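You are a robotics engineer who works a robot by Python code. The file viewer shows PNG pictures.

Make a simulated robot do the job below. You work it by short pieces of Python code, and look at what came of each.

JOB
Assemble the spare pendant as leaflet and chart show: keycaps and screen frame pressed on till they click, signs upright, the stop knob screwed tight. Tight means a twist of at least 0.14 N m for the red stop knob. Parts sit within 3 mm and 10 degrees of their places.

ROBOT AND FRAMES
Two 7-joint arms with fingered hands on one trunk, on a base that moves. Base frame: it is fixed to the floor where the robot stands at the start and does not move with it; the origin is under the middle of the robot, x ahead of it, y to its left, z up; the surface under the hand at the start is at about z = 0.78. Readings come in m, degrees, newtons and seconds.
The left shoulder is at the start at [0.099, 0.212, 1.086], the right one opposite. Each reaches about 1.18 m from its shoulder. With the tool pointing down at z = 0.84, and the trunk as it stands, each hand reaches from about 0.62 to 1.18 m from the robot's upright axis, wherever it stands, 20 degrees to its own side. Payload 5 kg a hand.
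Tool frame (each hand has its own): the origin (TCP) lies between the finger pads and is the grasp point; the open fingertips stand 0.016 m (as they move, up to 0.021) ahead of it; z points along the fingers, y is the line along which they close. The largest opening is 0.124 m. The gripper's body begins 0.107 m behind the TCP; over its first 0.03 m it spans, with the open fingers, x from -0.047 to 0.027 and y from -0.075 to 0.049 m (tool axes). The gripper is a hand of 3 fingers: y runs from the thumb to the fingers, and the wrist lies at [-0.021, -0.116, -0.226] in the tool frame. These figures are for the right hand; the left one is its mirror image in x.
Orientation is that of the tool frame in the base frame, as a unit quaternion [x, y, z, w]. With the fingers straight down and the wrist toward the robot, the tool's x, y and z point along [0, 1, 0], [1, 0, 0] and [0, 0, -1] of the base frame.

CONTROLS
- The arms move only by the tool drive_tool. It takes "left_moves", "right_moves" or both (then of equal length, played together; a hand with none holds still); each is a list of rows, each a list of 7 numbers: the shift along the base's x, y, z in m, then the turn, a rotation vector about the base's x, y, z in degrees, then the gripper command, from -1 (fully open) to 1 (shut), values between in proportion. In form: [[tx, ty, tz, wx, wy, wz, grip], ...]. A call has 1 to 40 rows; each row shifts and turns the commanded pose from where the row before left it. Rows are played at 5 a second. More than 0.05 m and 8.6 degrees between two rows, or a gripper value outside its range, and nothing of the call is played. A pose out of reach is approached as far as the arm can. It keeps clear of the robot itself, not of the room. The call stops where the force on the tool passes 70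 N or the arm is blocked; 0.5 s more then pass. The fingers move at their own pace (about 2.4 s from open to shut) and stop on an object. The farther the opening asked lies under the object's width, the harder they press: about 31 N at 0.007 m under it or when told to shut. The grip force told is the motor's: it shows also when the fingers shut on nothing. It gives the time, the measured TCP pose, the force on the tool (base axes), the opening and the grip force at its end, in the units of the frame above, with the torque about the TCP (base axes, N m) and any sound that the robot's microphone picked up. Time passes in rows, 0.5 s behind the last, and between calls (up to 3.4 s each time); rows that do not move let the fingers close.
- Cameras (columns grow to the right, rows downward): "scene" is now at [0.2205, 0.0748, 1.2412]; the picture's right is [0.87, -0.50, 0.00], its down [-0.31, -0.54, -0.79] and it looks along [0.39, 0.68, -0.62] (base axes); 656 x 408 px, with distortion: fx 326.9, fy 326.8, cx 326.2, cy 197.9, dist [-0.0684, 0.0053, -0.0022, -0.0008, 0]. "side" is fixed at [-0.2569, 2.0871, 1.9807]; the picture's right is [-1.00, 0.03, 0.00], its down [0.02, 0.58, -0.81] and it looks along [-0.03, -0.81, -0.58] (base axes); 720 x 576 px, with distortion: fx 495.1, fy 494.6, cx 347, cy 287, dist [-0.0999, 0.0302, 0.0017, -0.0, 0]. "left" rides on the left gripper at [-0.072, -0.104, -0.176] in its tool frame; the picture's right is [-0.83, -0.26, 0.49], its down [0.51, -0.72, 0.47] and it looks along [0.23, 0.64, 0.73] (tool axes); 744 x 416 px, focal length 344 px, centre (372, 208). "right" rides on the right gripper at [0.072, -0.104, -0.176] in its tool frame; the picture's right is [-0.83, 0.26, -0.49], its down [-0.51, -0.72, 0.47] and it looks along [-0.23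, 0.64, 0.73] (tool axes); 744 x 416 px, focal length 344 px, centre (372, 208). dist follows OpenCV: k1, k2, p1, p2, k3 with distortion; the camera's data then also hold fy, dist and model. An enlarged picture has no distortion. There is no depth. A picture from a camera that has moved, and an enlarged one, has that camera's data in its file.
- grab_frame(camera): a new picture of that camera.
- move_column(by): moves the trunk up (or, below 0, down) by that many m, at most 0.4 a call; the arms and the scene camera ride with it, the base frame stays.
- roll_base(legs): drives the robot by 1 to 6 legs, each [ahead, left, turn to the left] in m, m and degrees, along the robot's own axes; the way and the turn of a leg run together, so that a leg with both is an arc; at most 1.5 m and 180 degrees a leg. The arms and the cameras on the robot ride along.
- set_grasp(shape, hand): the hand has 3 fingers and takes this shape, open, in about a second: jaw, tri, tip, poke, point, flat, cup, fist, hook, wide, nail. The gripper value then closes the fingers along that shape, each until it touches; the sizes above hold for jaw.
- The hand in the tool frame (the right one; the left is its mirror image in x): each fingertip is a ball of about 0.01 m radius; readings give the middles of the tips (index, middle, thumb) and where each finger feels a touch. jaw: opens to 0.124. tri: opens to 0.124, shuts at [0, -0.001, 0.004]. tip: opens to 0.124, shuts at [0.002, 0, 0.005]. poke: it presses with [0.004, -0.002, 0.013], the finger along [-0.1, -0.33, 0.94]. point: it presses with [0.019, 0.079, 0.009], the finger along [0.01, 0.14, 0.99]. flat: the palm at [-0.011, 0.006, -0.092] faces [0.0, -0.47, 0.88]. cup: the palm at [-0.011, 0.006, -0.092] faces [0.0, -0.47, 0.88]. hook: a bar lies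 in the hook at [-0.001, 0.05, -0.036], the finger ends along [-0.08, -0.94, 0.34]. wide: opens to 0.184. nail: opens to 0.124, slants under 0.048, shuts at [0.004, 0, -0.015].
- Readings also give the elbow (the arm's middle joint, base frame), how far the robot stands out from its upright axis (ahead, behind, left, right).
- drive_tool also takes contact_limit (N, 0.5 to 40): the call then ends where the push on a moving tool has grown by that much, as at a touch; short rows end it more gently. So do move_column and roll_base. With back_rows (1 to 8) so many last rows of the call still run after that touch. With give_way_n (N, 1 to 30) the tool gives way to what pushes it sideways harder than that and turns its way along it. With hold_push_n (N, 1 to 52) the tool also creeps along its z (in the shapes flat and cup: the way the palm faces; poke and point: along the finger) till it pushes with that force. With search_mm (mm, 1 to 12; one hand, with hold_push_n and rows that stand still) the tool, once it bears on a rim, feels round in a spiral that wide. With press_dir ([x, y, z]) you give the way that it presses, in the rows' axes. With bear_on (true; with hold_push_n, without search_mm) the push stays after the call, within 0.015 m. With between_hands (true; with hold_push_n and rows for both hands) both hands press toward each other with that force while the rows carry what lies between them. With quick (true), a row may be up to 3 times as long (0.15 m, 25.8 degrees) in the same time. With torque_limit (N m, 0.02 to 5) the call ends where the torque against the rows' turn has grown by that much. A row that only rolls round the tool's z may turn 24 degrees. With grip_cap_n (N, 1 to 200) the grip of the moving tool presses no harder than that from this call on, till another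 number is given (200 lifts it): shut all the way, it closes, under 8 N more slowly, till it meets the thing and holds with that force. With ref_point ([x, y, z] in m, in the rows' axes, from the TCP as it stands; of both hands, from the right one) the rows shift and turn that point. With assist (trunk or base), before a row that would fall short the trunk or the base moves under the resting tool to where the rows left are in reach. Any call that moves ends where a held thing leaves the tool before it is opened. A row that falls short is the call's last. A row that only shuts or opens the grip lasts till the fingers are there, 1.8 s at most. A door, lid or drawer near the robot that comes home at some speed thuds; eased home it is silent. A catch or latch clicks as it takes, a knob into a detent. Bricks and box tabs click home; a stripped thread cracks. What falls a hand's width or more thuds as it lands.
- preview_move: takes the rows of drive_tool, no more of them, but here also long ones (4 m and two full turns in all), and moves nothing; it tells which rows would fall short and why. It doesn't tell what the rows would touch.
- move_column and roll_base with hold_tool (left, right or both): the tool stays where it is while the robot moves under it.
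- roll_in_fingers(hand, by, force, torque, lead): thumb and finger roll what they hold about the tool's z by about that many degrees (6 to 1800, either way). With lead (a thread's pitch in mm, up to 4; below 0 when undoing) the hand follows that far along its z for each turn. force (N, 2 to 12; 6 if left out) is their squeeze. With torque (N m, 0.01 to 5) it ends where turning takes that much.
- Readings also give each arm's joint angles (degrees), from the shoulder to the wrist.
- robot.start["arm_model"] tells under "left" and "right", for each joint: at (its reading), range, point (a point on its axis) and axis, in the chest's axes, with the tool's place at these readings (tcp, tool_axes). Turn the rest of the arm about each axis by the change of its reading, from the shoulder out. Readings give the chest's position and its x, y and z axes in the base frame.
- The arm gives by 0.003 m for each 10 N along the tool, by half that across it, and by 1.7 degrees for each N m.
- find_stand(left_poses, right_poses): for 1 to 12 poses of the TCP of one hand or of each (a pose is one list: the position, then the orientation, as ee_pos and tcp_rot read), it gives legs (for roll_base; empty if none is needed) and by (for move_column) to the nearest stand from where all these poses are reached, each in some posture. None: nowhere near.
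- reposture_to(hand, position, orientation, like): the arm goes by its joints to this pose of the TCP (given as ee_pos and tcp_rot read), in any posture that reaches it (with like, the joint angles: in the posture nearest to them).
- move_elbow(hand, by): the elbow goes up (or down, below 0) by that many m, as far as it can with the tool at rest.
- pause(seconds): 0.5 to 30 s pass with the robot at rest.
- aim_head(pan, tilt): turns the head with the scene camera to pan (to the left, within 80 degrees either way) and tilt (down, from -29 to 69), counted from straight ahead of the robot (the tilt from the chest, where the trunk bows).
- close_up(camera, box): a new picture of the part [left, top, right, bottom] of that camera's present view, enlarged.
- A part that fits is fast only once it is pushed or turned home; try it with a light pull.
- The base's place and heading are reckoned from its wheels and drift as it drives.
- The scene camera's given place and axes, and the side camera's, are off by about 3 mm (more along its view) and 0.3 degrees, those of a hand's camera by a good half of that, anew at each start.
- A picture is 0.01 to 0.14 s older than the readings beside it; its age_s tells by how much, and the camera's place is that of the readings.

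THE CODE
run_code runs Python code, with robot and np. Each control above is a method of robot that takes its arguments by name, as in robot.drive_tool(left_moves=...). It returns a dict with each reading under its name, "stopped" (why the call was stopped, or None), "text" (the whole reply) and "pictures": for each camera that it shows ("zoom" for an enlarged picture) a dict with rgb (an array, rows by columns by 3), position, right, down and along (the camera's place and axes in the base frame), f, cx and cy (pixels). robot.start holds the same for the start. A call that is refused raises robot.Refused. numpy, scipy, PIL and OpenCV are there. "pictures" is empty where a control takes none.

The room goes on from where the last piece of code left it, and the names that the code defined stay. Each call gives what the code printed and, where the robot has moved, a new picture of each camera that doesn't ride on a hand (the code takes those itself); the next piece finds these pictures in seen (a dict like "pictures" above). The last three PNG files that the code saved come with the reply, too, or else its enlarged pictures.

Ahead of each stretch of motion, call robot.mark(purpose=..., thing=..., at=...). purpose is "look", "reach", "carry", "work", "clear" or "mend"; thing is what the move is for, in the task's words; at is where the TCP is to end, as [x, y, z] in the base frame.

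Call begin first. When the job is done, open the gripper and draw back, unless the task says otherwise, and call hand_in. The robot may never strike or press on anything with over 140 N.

Request:
begin()

```text
The code runs in /workdir/runs/start0.
time_s: 0.0
left_ee_pos: [0.4375, 0.5212, 1.103]
left_tcp_rot: [0.707, 0.707, 0.0, -0.001]
left_contact_force: [0.9, 0.3, -0.4]
left_wrist_torque: [-0.01, -0.02, 0.03]
left_finger_gap: 0.1236
left_finger_force: 0.0
left_shape: jaw
left_fingertips: [[-0.0091, 0.0714, 0.0041], [0.0164, 0.0711, 0.0051], [0.0002, -0.0719, 0.0021]]
left_joint angles: [22.2, 73.1, 67.2, 128.4, 90.9, -108.3, 23.9]
left_elbow: [0.0888, 0.6788, 0.9805]
right_ee_pos: [0.6811, 0.1295, 1.0886]
right_tcp_rot: [0.706, 0.708, 0.0, 0.0]
right_contact_force: [-0.1, -0.2, -1.0]
right_wrist_torque: [0.01, -0.02, -0.05]
right_finger_gap: 0.1237
right_finger_force: 0.0
right_shape: jaw
right_fingertips: [[0.0092, 0.0712, 0.0038], [-0.0162, 0.0721, 0.0051], [0.0003, -0.0722, 0.0025]]
right_joint angles: [126.5, 12.4, -61.4, 106.3, 57.7, -115.2, 77.3]
right_elbow: [0.5732, -0.2846, 1.105]
trunk travel left (down, up): [-0.275, 0.288]
robot x, y, heading: [0.0026, -0.0005, 0.1]
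stands out: [0.777, 0.297, 0.76, 0.362]
chest position: [0.0825, 0.0007, 1.0973]
chest axes: [[0.8074, 0.0, -0.59], [0.0, 1.0, 0.0], [0.59, 0.0, 0.8074]]
head pan, tilt: [60.3, 38.3]
at 0 s; pictures: scene, side
```

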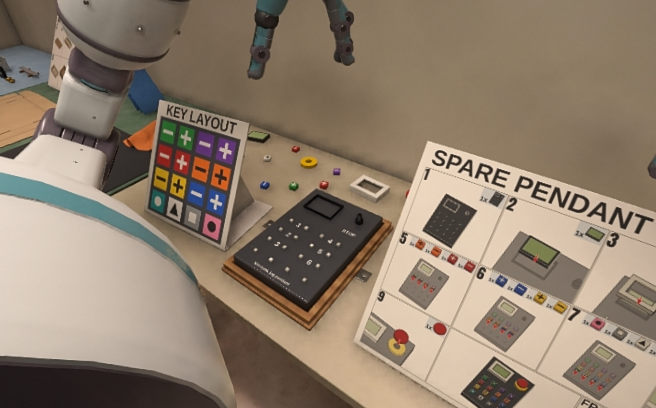

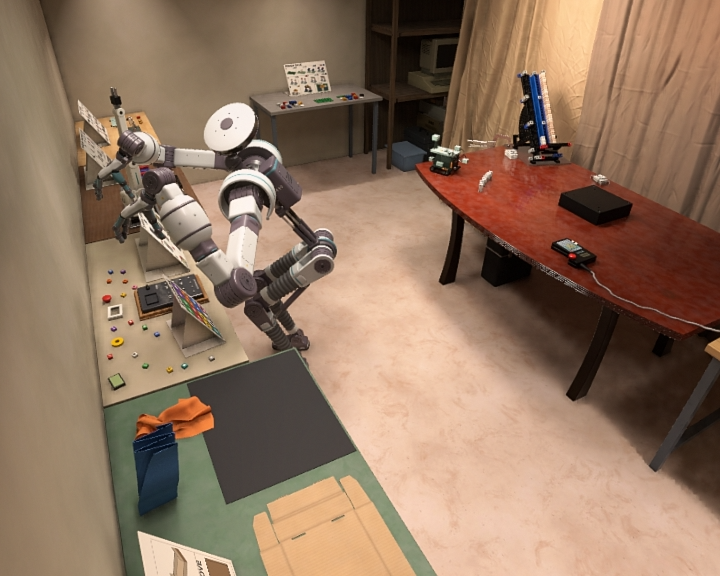

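```python
from PIL import Image
import cv2, json
def save(pic,name,scale=1):
    im=Image.fromarray(pic['rgb'])
    if scale!=1: im=im.resize((int(im.width*scale),int(im.height*scale)),Image.LANCZOS)
    im.save(name)
print(robot.start.keys())
for k,v in robot.start['pictures'].items():
    print(k,{a:b for a,b in v.items() if a!='rgb'})
r=robot.close_up(camera='scene',box=[350,130,656,408]); print(r['text']); save(r['pictures']['zoom'],'a.png')
r=robot.close_up(camera='scene',box=[135,90,265,255]); save(r['pictures']['zoom'],'b.png')
r=robot.close_up(camera='scene',box=[215,120,415,335]); save(r['pictures']['zoom'],'c.png')
print({a:b for a,b in r['pictures']['zoom'].items() if a!='rgb'}, r['pictures']['zoom']['rgb'].shape)
print(robot.start['arm_model'])
```

```text
dict_keys(['stopped', 'text', 'time_s', 'left_ee_pos', 'left_tcp_rot', 'left_contact_force', 'left_wrist_torque', 'left_finger_gap', 'left_finger_force', 'left_shape', 'left_fingertips', 'left_joint angles', 'left_elbow', 'right_ee_pos', 'right_tcp_rot', 'right_contact_force', 'right_wrist_torque', 'right_finger_gap', 'right_finger_force', 'right_shape', 'right_fingertips', 'right_joint angles', 'right_elbow', 'trunk travel left (down, up)', 'robot x, y, heading', 'stands out', 'chest position', 'chest axes', 'head pan, tilt', 'pictures', 'arm_model'])
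scene {'position': array([0.2205, 0.0748, 1.2412]), 'right': array([ 0.8686, -0.4955,  0.    ]), 'down': array([-0.3068, -0.5379, -0.7852]), 'along': array([ 0.389 ,  0.682 , -0.6193]), 'f': 326.9, 'cx': 326.2, 'cy': 197.9, 'fy': 326.8, 'dist': array([-0.0684,  0.0053, -0.0022, -0.0008,  0.    ]), 'model': 'radial', 'age_s': 0.045}
right {'position': array([0.5773, 0.2025, 1.2652]), 'right': array([ 0.2599, -0.8309,  0.492 ]), 'down': array([-0.7226, -0.5054, -0.4716]), 'along': array([ 0.6405, -0.233 , -0.7318]), 'f': 344.2, 'cx': 372.0, 'cy': 208.0, 'age_s': 0.021}
left {'position': array([0.3315, 0.4485, 1.2805]), 'right': array([-0.2609, -0.8297, -0.4935]), 'down': array([-0.7219,  0.507 , -0.4709]), 'along': array([ 0.641 ,  0.2334, -0.7312]), 'f': 344.2, 'cx': 372.0, 'cy': 208.0, 'age_s': 0.023}
side {'position': array([-0.2569,  2.0871,  1.9807]), 'right': array([-0.9995,  0.0322,  0.    ]), 'down': array([ 0.0187,  0.5807, -0.8139]), 'along': array([-0.0262, -0.8135, -0.581 ]), 'f': 495.1, 'cx': 347.0, 'cy': 287.0, 'fy': 494.6, 'dist': array([-0.0999,  0.0302,  0.0017, -0.    ,  0.    ]), 'model': 'radial', 'age_s': 0.02}
1.32 times; it has an f, cx and cy of its own
{'position': array([0.2205, 0.0748, 1.2412]), 'right': array([ 0.8686, -0.4955,  0.    ]), 'down': array([-0.3068, -0.5379, -0.7852]), 'along': array([ 0.389 ,  0.682 , -0.6193]), 'f': 614.4, 'cx': 349.4, 'cy': 147.6, 'age_s': 0.045} (412, 656, 3)
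{'left': {'at': [22.21, 73.11, 67.19, 128.41, 90.9, -108.25, 23.9], 'range': [[-66.0, 170.0], [-23.0, 147.0], [-147.0, 147.0], [2.0, 144.0], [-164.0, 164.0], [-115.0, 115.0], [-172.0, 172.0]], 'point': [[0.02, 0.128, 0.0], [0.02, 0.2117, 0.0], [0.0358, 0.3491, -0.0386], [0.0734, 0.6791, -0.0941], [0.0703, 0.6577, 0.0501], [0.0558, 0.5421, 0.3269], [0.1084, 0.5421, 0.311]], 'axis': [[0.0, -1.0, 0.0], [0.9258, 0.0, 0.378], [-0.1098, -0.9569, 0.2689], [0.9936, -0.1126, 0.005], [0.0483, 0.3847, -0.9218], [-0.1174, -0.9143, -0.3877], [-0.9571, 0.0001, 0.2897]], 'slides': [False, False, False, False, False, False, False], 'tcp': [0.2823, 0.5208, 0.2132], 'tool_axes': [[0.0001, 1.0, -0.0001], [0.8074, 0.0, 0.59], [0.59, -0.0001, -0.8074]]}, 'right': {'at': [126.5, 12.37, -61.36, 106.33, 57.72, -115.17, 77.29], 'range': [[-66.0, 170.0], [-23.0, 147.0], [-147.0, 147.0], [2.0, 144.0], [-164.0, 164.0], [-115.0, 115.0], [-172.0, 172.0]], 'point': [[0.02, -0.1279, 0.0], [0.02, -0.2117, 0.0], [0.1327, -0.2425, 0.0834], [0.3908, -0.2834, 0.2958], [0.3672, -0.1574, 0.3652], [0.2623, 0.1078, 0.4594], [0.3149, 0.1078, 0.4435]], 'axis': [[0.0, -1.0, 0.0], [0.5948, 0.0, -0.8039], [0.7852, -0.2142, 0.581], [-0.6045, -0.4682, 0.6445], [-0.3494, 0.8829, 0.3137], [0.2823, -0.2201, 0.9337], [0.9572, 0.0, -0.2895]], 'slides': [False, False, False, False, False, False, False], 'tcp': [0.4888, 0.1291, 0.3457], 'tool_axes': [[0.0001, 1.0, 0.0001], [0.8072, -0.0001, 0.5903], [0.5903, 0.0, -0.8072]]}}
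at 0 s; pictures: a.png, b.png, c.png
```

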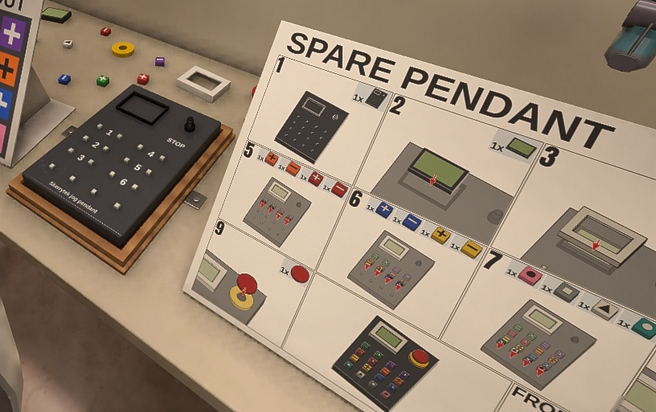

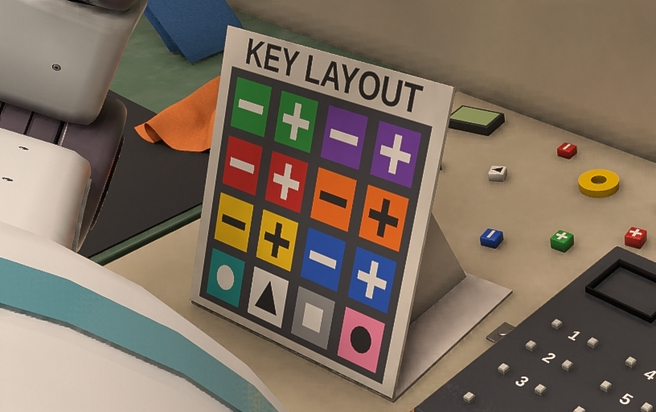

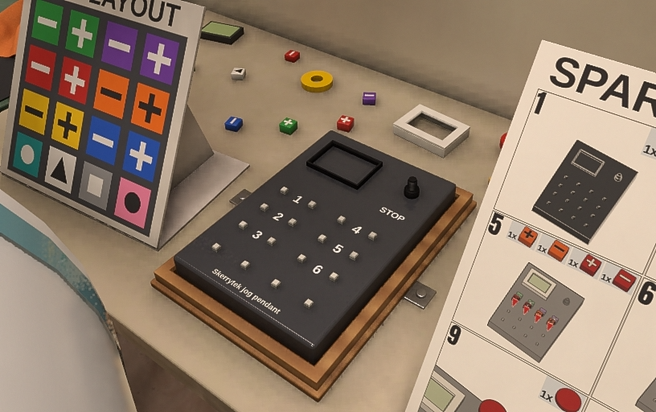

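```python
r=robot.grab_frame(camera='right'); save(r['pictures']['right'],'a.png',1.5)
r=robot.grab_frame(camera='left'); save(r['pictures']['left'],'b.png',1.5)
r=robot.close_up(camera='side',box=[80,230,260,410]); save(r['pictures']['zoom'],'c.png',1.5); print(r['text'])
```

```text
3.11 times; it has an f, cx and cy of its own
at 0 s; pictures: a.png, b.png, c.png
```

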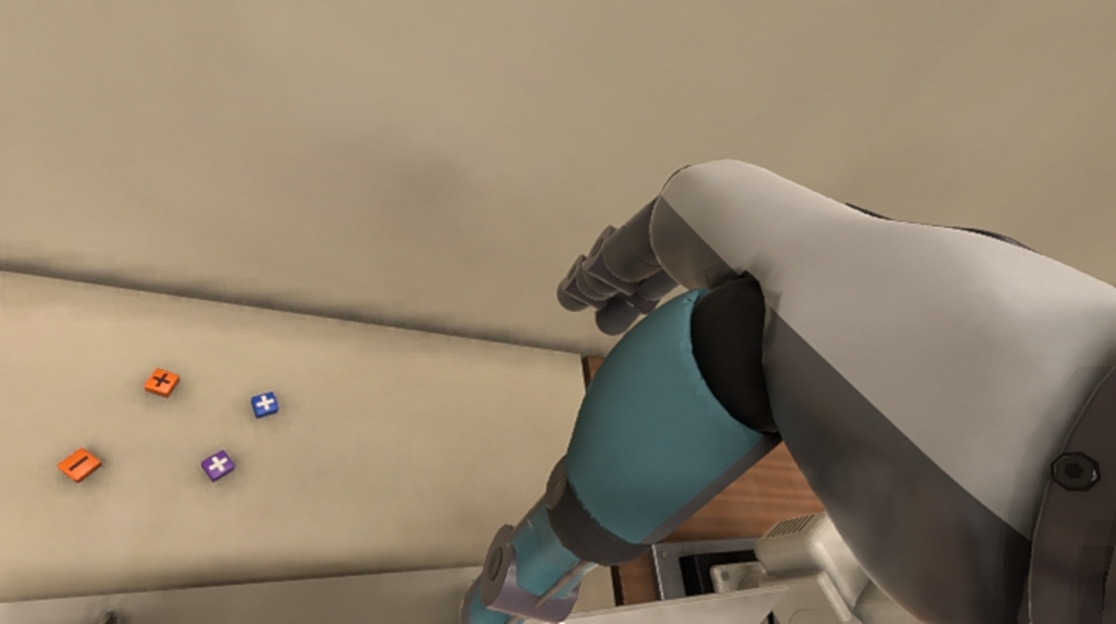

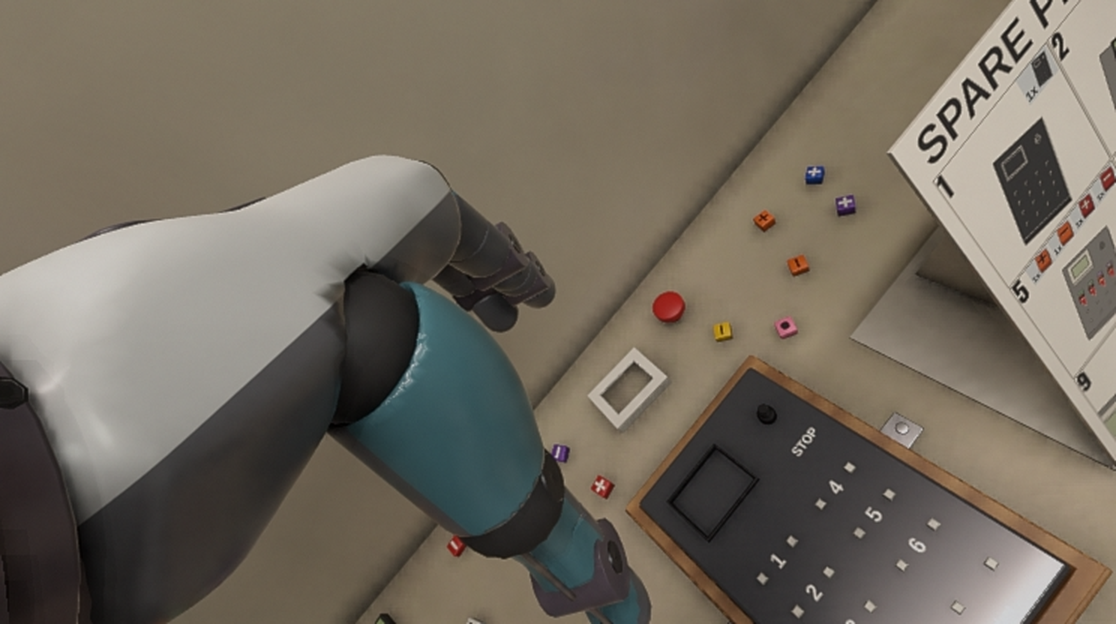

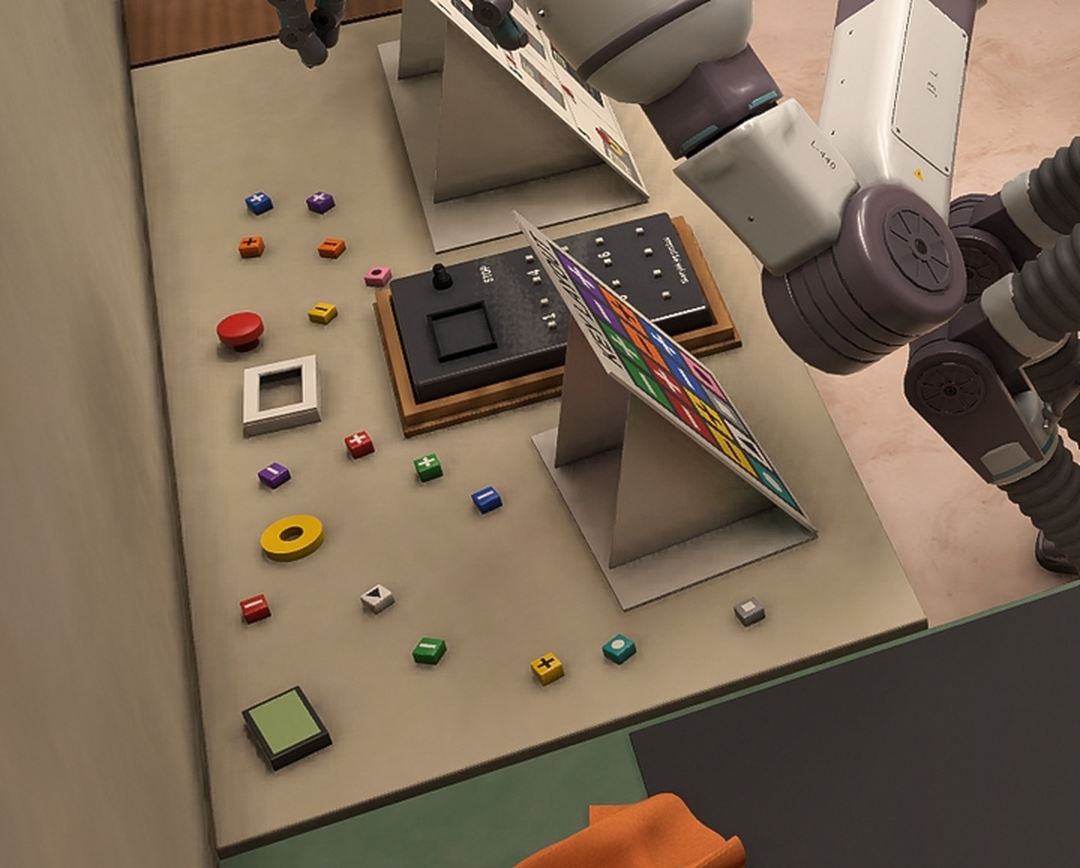

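```python
P0=dict(robot.start['pictures'])
Z0={}
def zoom(cam,box,name=None,scale=1):
    p=robot.close_up(camera=cam,box=box)['pictures']['zoom']
    if name: save(p,name,scale)
    return p
# keep enlarged pictures from this head pose for later measures
Z0['pend']=zoom('scene',[215,170,415,335])
Z0['parts']=zoom('scene',[235,120,415,230])
robot.mark(purpose='look',thing='leaflet',at=[0.4375,0.5212,1.103])
r=robot.aim_head(pan=22,tilt=38); print(r['text'])
```

```text
time_s: 1.4
left_ee_pos: [0.4375, 0.5212, 1.103]
left_tcp_rot: [0.707, 0.707, 0.0, -0.001]
left_contact_force: [-0.2, -0.9, -0.1]
left_wrist_torque: [0.01, 0.02, 0.0]
left_finger_gap: 0.1236
left_finger_force: 0.1
left_shape: jaw
left_fingertips: [[-0.0091, 0.0714, 0.0041], [0.0164, 0.0711, 0.0051], [0.0002, -0.0719, 0.0021]]
left_joint angles: [22.2, 73.1, 67.2, 128.4, 90.9, -108.3, 23.9]
left_elbow: [0.0888, 0.6788, 0.9805]
right_ee_pos: [0.6811, 0.1295, 1.0886]
right_tcp_rot: [0.706, 0.708, 0.0, 0.0]
right_contact_force: [-0.6, 0.1, 0.2]
right_wrist_torque: [0.01, -0.01, 0.02]
right_finger_gap: 0.1237
right_finger_force: 0.0
right_shape: jaw
right_fingertips: [[0.0092, 0.0712, 0.0038], [-0.0162, 0.0721, 0.0051], [0.0003, -0.0722, 0.0025]]
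right_joint angles: [126.5, 12.4, -61.4, 106.3, 57.7, -115.2, 77.3]
right_elbow: [0.5732, -0.2846, 1.105]
trunk travel left (down, up): [-0.275, 0.288]
robot x, y, heading: [0.0026, -0.0005, 0.1]
stands out: [0.777, 0.297, 0.76, 0.362]
chest position: [0.0825, 0.0007, 1.0973]
chest axes: [[0.8074, 0.0, -0.59], [0.0, 1.0, 0.0], [0.59, 0.0, 0.8074]]
head pan, tilt: [22.0, 38.1]
at 1 s; pictures: scene, side, 008_zoom.png, 009_zoom.png
```

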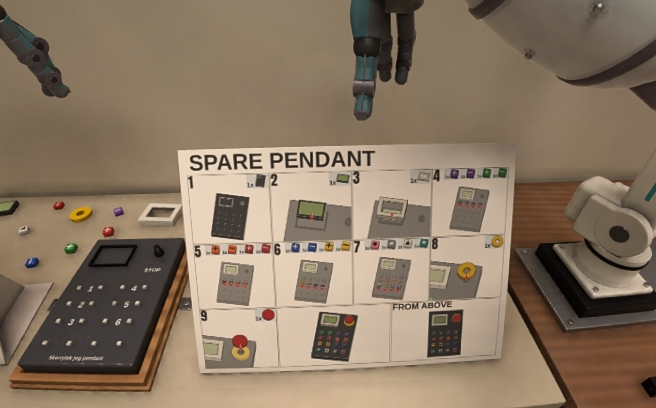

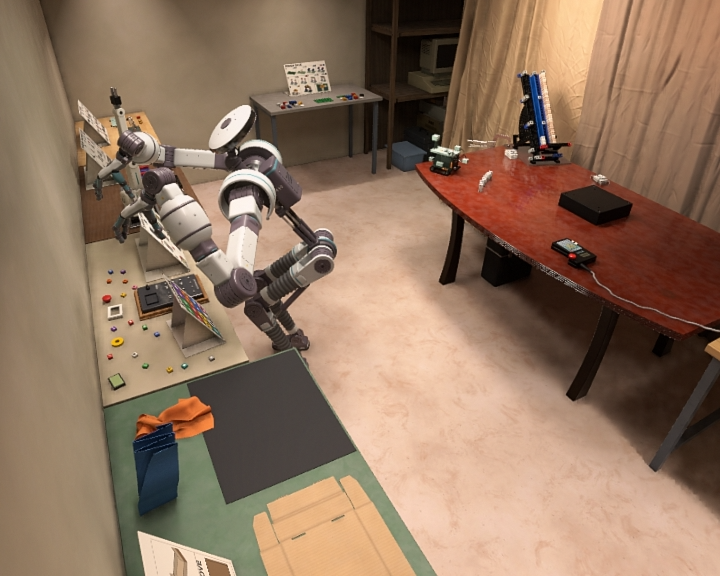

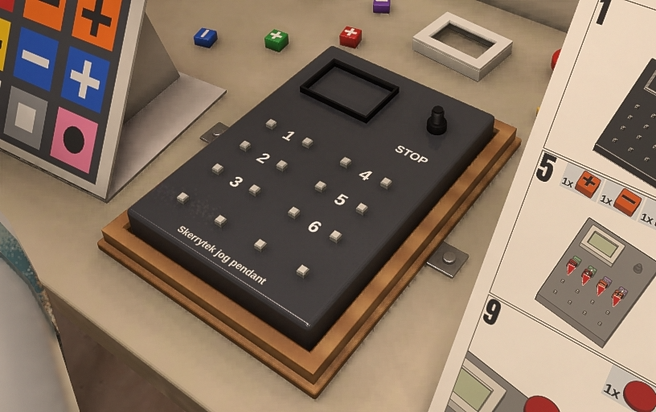

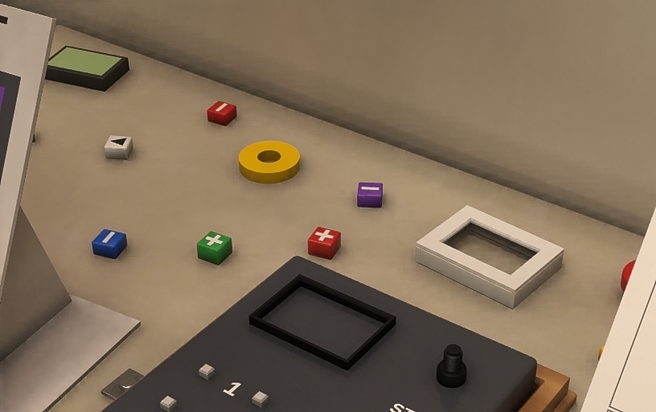

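```python
zoom('scene',[180,165,355,250],'a.png',1.7)
zoom('scene',[345,160,520,250],'b.png',1.7)
zoom('scene',[185,235,360,320],'c.png',1.7)
```

```text
at 1 s; pictures: a.png, b.png, c.png
```

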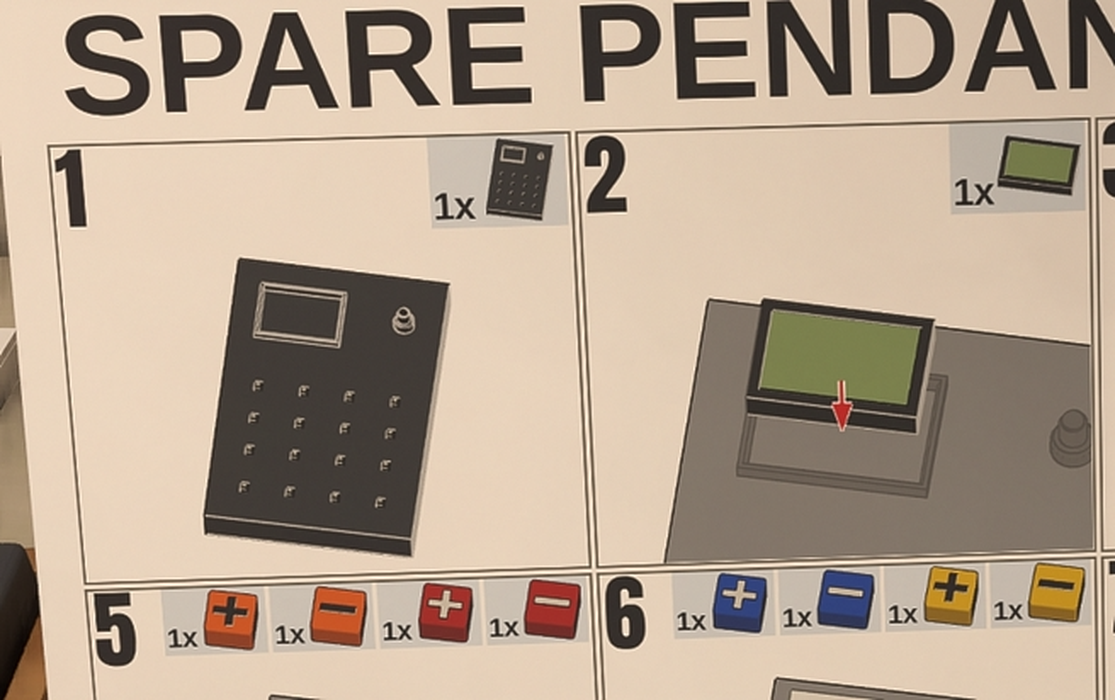

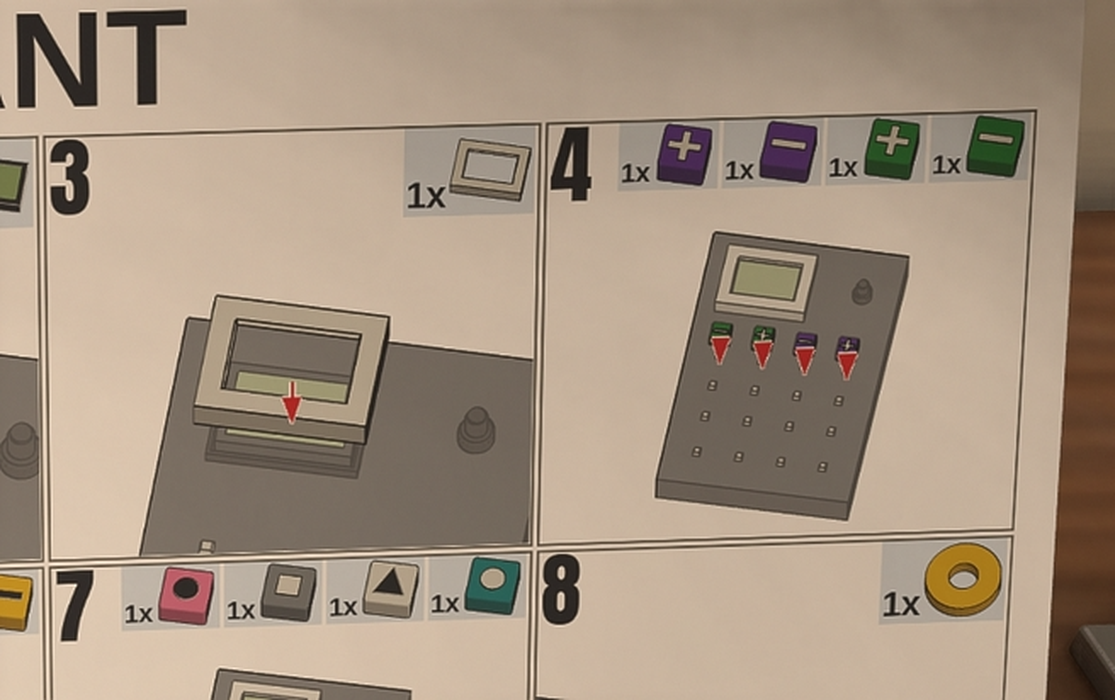

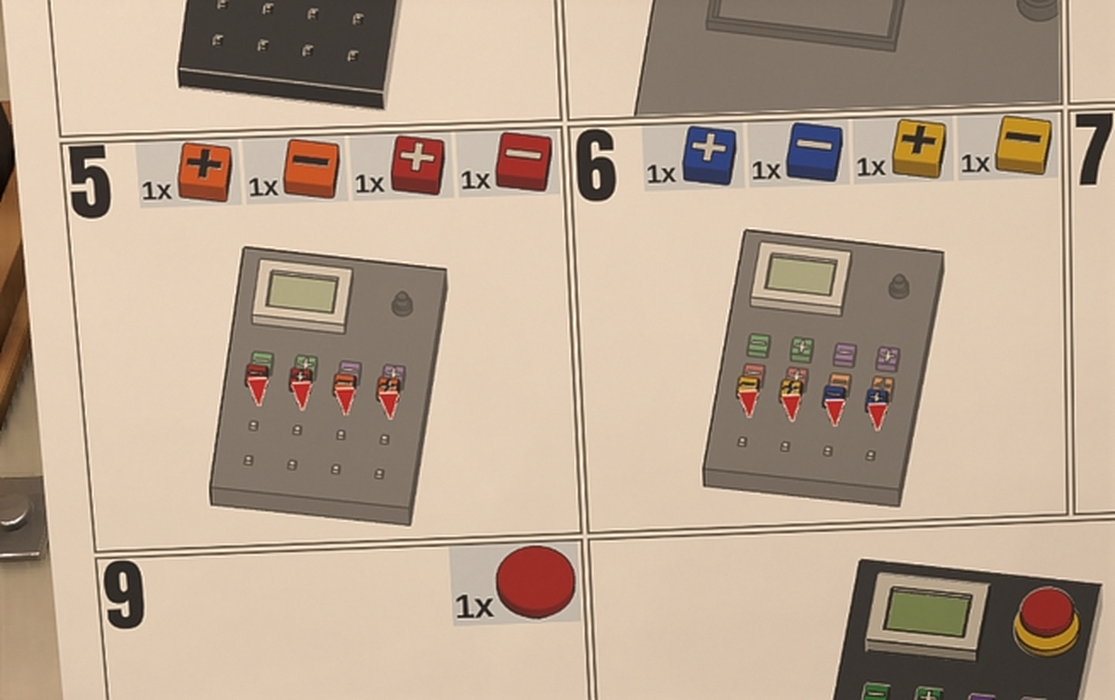

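```python
zoom('scene',[345,230,515,310],'a.png',1.7)
zoom('scene',[195,295,395,378],'b.png',1.7)
zoom('scene',[385,295,505,370],'c.png',1.7)
```

```text
at 1 s; pictures: a.png, b.png, c.png
```

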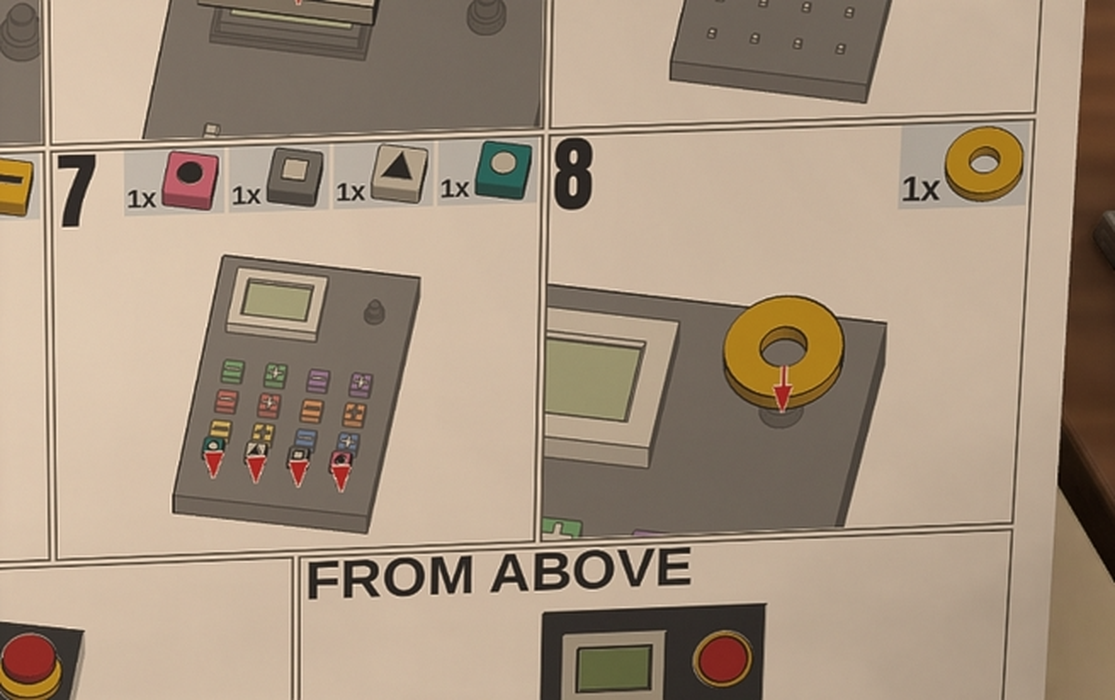

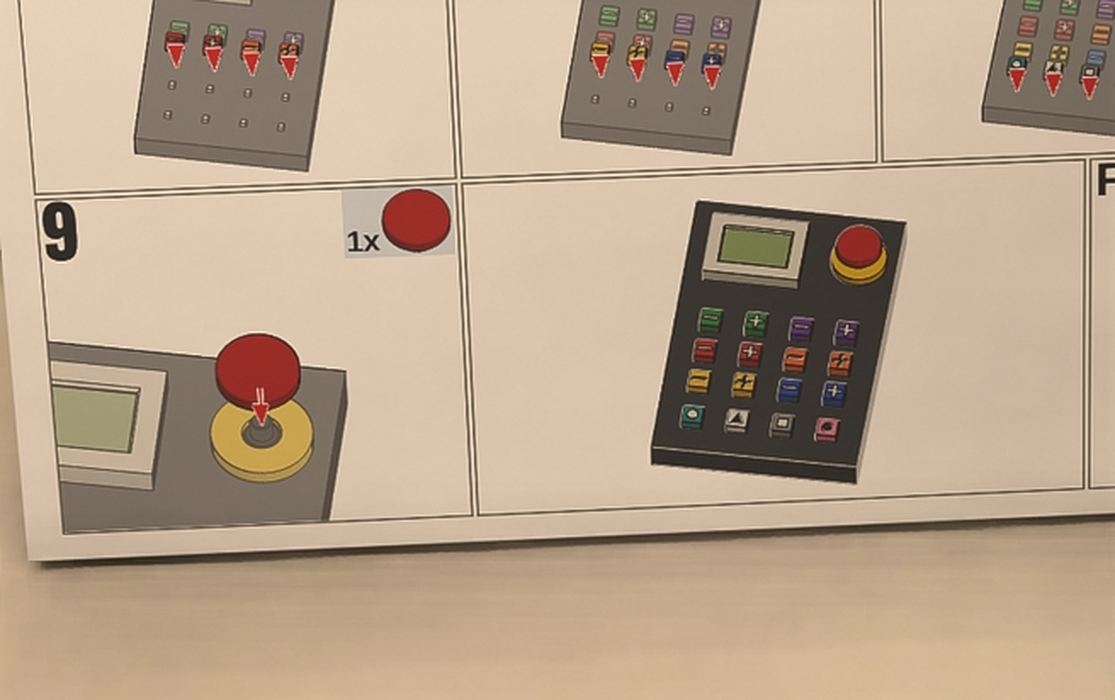

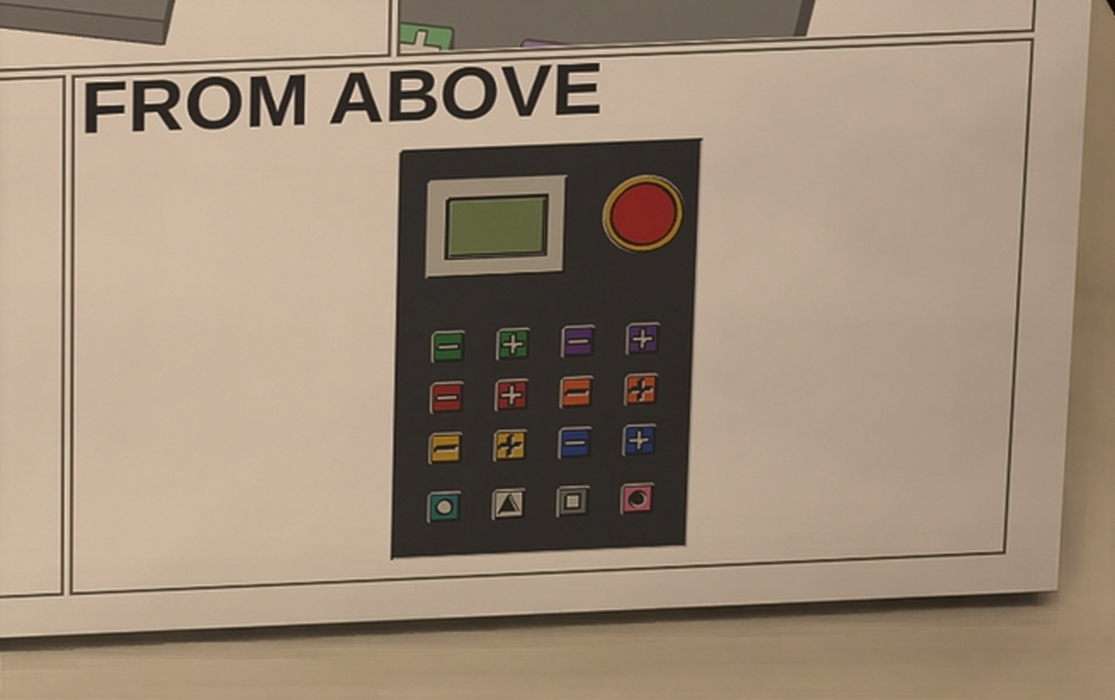

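```python
from scipy.spatial.transform import Rotation as Rot
from scipy.optimize import least_squares
def axes(p):
    R=np.array([p['right'],p['down'],p['along']],float)
    U,S,Vt=np.linalg.svd(R); return U@Vt
def proj(p,X):
    X=np.asarray(X,float); c=(X-p['position'])@axes(p).T
    x=c[...,0]/c[...,2]; y=c[...,1]/c[...,2]
    if 'dist' in p:
        k1,k2,p1,p2,k3=p['dist']; r2=x*x+y*y; s=1+k1*r2+k2*r2*r2+k3*r2**3
        x,y=x*s+2*p1*x*y+p2*(r2+2*x*x), y*s+p1*(r2+2*y*y)+2*p2*x*y
    return np.stack([p['f']*x+p['cx'],p.get('fy',p['f'])*y+p['cy']],-1)
def ray(p,u,v):
    x=(u-p['cx'])/p['f']; y=(v-p['cy'])/p.get('fy',p['f'])
    if 'dist' in p:
        K=np.array([[p['f'],0,p['cx']],[0,p['fy'],p['cy']],[0,0,1]])
        x,y=cv2.undistortPoints(np.array([[[u,v]]],float),K,np.array(p['dist']))[0,0]
    d=np.array([x,y,1])@axes(p); return d/np.linalg.norm(d)
def onz(p,u,v,z):
    d=ray(p,u,v); return p['position']+d*(z-p['position'][2])/d[2]
def tri(obs):
    A=np.zeros((3,3)); b=np.zeros(3)
    for p,u,v in obs:
        d=ray(p,u,v); M=np.eye(3)-np.outer(d,d); A+=M; b+=M@p['position']
    X=np.linalg.solve(A,b)
    return X,[float(np.linalg.norm(np.cross(X-p['position'],ray(p,u,v)))) for p,u,v in obs]
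def ortho(p,z,xr,yr,res=0.0005,grid=0.05,name=None):
    # top view: up=+x, left=+y
    xs=np.arange(xr[1],xr[0],-res); ys=np.arange(yr[1],yr[0],-res)
    G=np.stack(list(np.meshgrid(xs,ys,indexing='ij'))+[np.full((len(xs),len(ys)),z)],-1)
    uv=proj(p,G).astype(np.float32)-0.5
    im=cv2.remap(p['rgb'],uv[...,0],uv[...,1],cv2.INTER_CUBIC)
    if grid:
        ov=im.copy()
        for x in np.arange(np.ceil(xr[0]/grid)*grid,xr[1],grid):
            i=int(round((xr[1]-x)/res)); cv2.line(ov,(0,i),(im.shape[1],i),(0,255,255),1); cv2.putText(im,'%.3f'%x,(0,i-2),0,0.4,(255,255,0),1); cv2.putText(ov,'%.3f'%x,(0,i-2),0,0.4,(255,255,0),1)
        for y in np.arange(np.ceil(yr[0]/grid)*grid,yr[1],grid):
            j=int(round((yr[1]-y)/res)); cv2.line(ov,(j,0),(j,im.shape[0]),(0,255,255),1); cv2.putText(im,'%.3f'%y,(j+2,10),0,0.4,(255,255,0),1); cv2.putText(ov,'%.3f'%y,(j+2,10),0,0.4,(255,255,0),1)
        im=cv2.addWeighted(im,0.7,ov,0.3,0)
    if name: Image.fromarray(im).save(name)
    return im
Z0['side']=zoom('side',[80,230,260,410])
Z0['side_a']=zoom('side',[95,255,215,351])
Z0['side_b']=zoom('side',[100,305,220,401])
Z0['scene2']=zoom('scene',[0,190,200,400])
Z0['left']=zoom('left',[340,90,744,416])
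ortho(Z0['side'],0.785,[0.2,0.85],[0.0,1.0],res=0.0008,name='a.png')
ortho(Z0['left'],0.785,[0.2,0.85],[0.0,1.0],res=0.0008,name='b.png')
ortho(P0['scene'],0.785,[0.2,0.85],[0.0,1.0],res=0.0008,name='c.png')
```

```text
at 1 s; pictures: a.png, b.png, c.png
```

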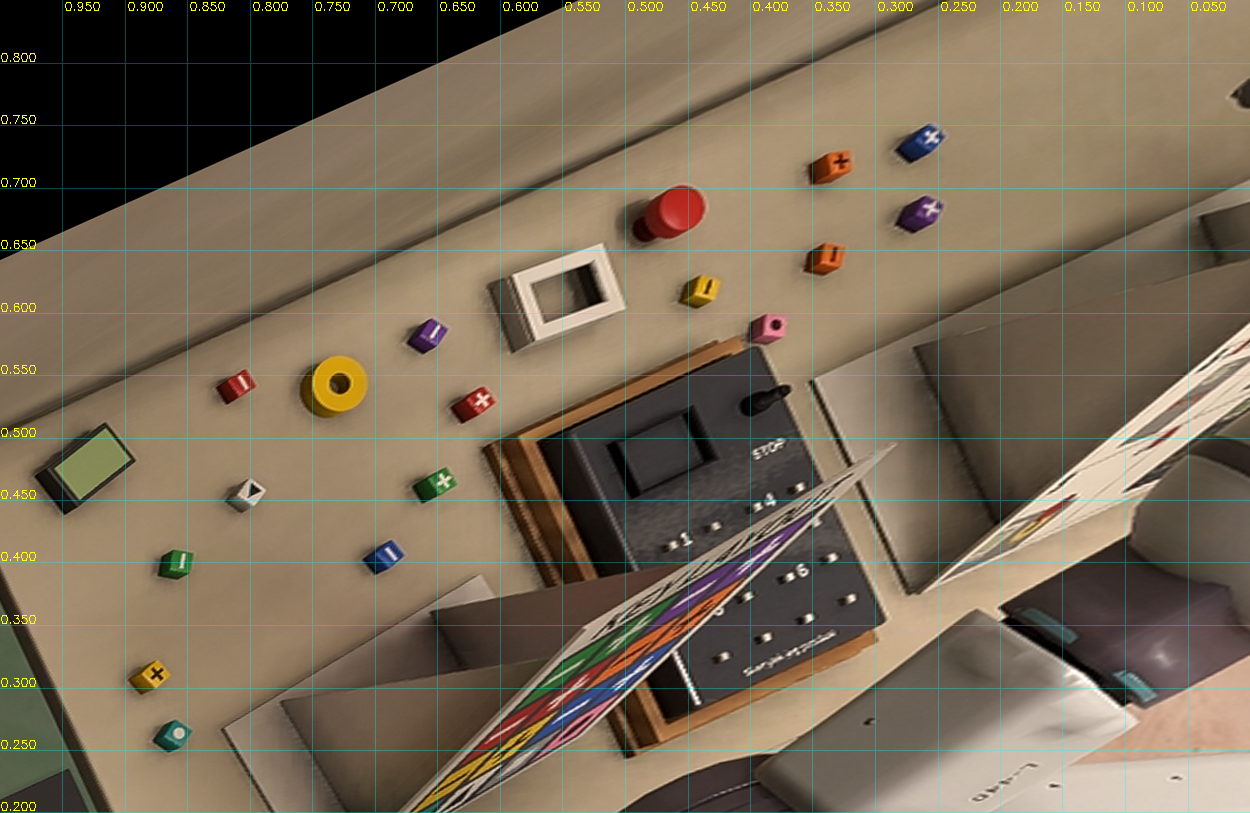

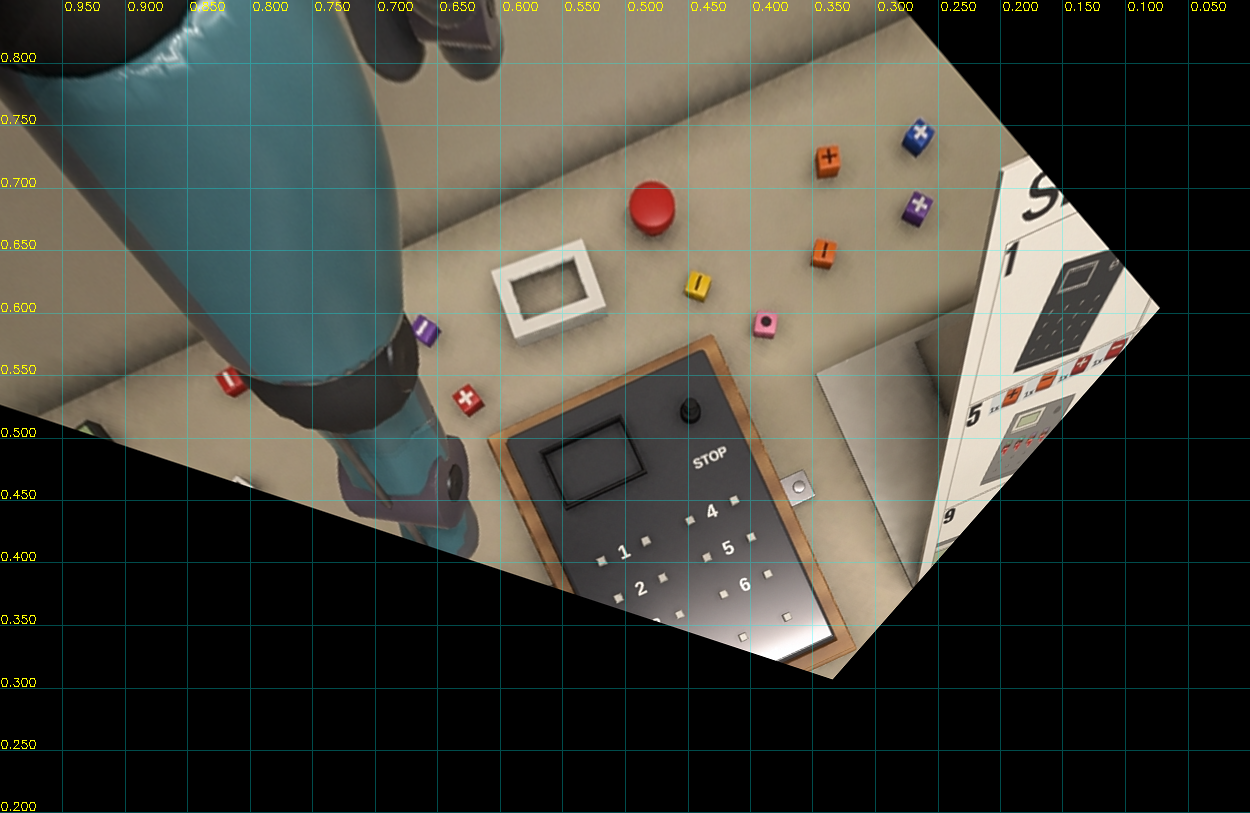

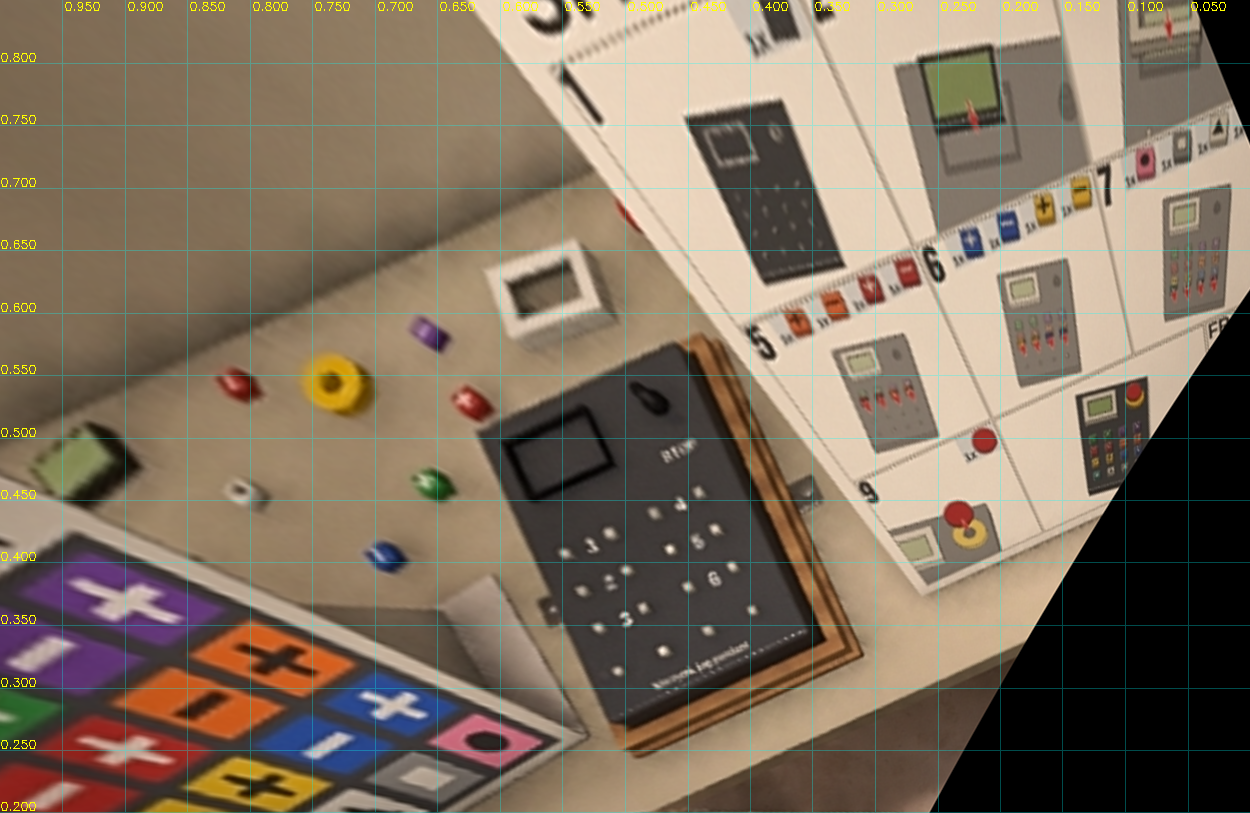

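```python
P1=dict(seen)
S=Z0['side']
TH=np.radians(24.3)
def uv(X): return np.array([X[0]*np.cos(TH)+X[1]*np.sin(TH),-X[0]*np.sin(TH)+X[1]*np.cos(TH),X[2]])
np.set_printoptions(precision=4,suppress=True,linewidth=160)
for n,o in dict(chartTR=[(P0['scene'],248,122),(S,513/1.5,210/1.5)],chartTL=[(P0['scene'],160,99),(S,611/1.5,374/1.5)],chartBL=[(P0['scene'],146,210),(S,817/1.5,535/1.5)],
   leafTL=[(P0['scene'],428,141),(P0['left'],889/1.5,153/1.5),(P1['scene'],178,150)],
   leafBL=[(P0['scene'],354,341),(S,648/1.5,200/1.5),(P1['scene'],201,374)],
   leaffoot=[(P0['left'],851/1.5,337/1.5),(S,436/1.5,251/1.5)],
   stud=[(Z0['parts'],453,349),(S,438/1.5,268/1.5),(P0['left'],767/1.5,411/1.5)],
   stem14=[(Z0['pend'],386,181),(S,529/1.5,258/1.5),(P0['left'],851/1.5,467/1.5)],
   stem11=[(Z0['pend'],271,122),(S,552/1.5,323/1.5),(P0['left'],762/1.5,579/1.5)],
   redp=[(Z0['parts'],324,236),(S,358/1.5,439/1.5),(P0['left'],602/1.5,486/1.5)],
   ).items():
    X,e=tri(o); print(n,X,uv(X),np.round(e,4))
print('chartBR',uv(onz(P0['scene'],226,251,0.78)))
print('leafBR',uv(onz(P1['scene'],501,359,0.78)))
for n,(a,b) in dict(wall1=(131,70),wall2=(217,850),front=(927,622),grey=(749,606),chartfoot1=(531,438),chartfoot2=(625,609)).items():
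    X=onz(S,a/1.5,b/1.5,0.78);print(n,X,uv(X))
zoom('side',[90,80,340,360],'a.png',1.5)
zoom('side',[105,120,215,260],'b.png',1.5)
```

```text
chartTR [0.3635 0.5995 0.9947] [0.578  0.3968 0.9947] [0.0006 0.0006]
chartTL [0.2416 0.8038 0.9925] [0.551  0.6332 0.9925] [0.0003 0.0003]
chartBL [0.1409 0.7391 0.782 ] [0.4326 0.6156 0.782 ] [0.0009 0.0009]
leafTL [0.5126 0.3298 1.0444] [0.6029 0.0896 1.0444] [0.0013 0.0008 0.0017]
leafBL [0.3749 0.2647 0.7815] [0.4506 0.087  0.7815] [0.001  0.0019 0.0028]
leaffoot [0.5495 0.3463 0.7847] [0.6433 0.0895 0.7847] [0.0014 0.0014]
stud [0.5046 0.4463 0.8355] [0.6435 0.1991 0.8355] [0.0004 0.0003 0.0001]
stem14 [0.4397 0.4138 0.8209] [0.5711 0.1962 0.8209] [0.0012 0.001  0.002 ]
stem11 [0.3941 0.5126 0.822 ] [0.5701 0.305  0.822 ] [0.0017 0.0014 0.0025]
redp [0.5269 0.6224 0.7915] [0.7364 0.3504 0.7915] [0.0009 0.001  0.0017]
chartBR [0.4607 0.3792 0.78  ]
leafBR [ 0.4501 -0.3366  0.78  ]
wall1 [0.9601 0.0037 0.78  ] [ 0.8766 -0.3917  0.78  ]
wall2 [0.486  1.0365 0.78  ] [0.8695 0.7447 0.78  ]
front [0.0434 0.8356 0.78  ] [0.3834 0.7437 0.78  ]
grey [0.1781 0.8143 0.78  ] [0.4974 0.6688 0.78  ]
chartfoot1 [0.3932 0.6112 0.78  ] [0.6099 0.3952 0.78  ]
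chartfoot2 [0.2696 0.8145 0.78  ] [0.5809 0.6314 0.78  ]
at 1 s; pictures: a.png, b.png
```

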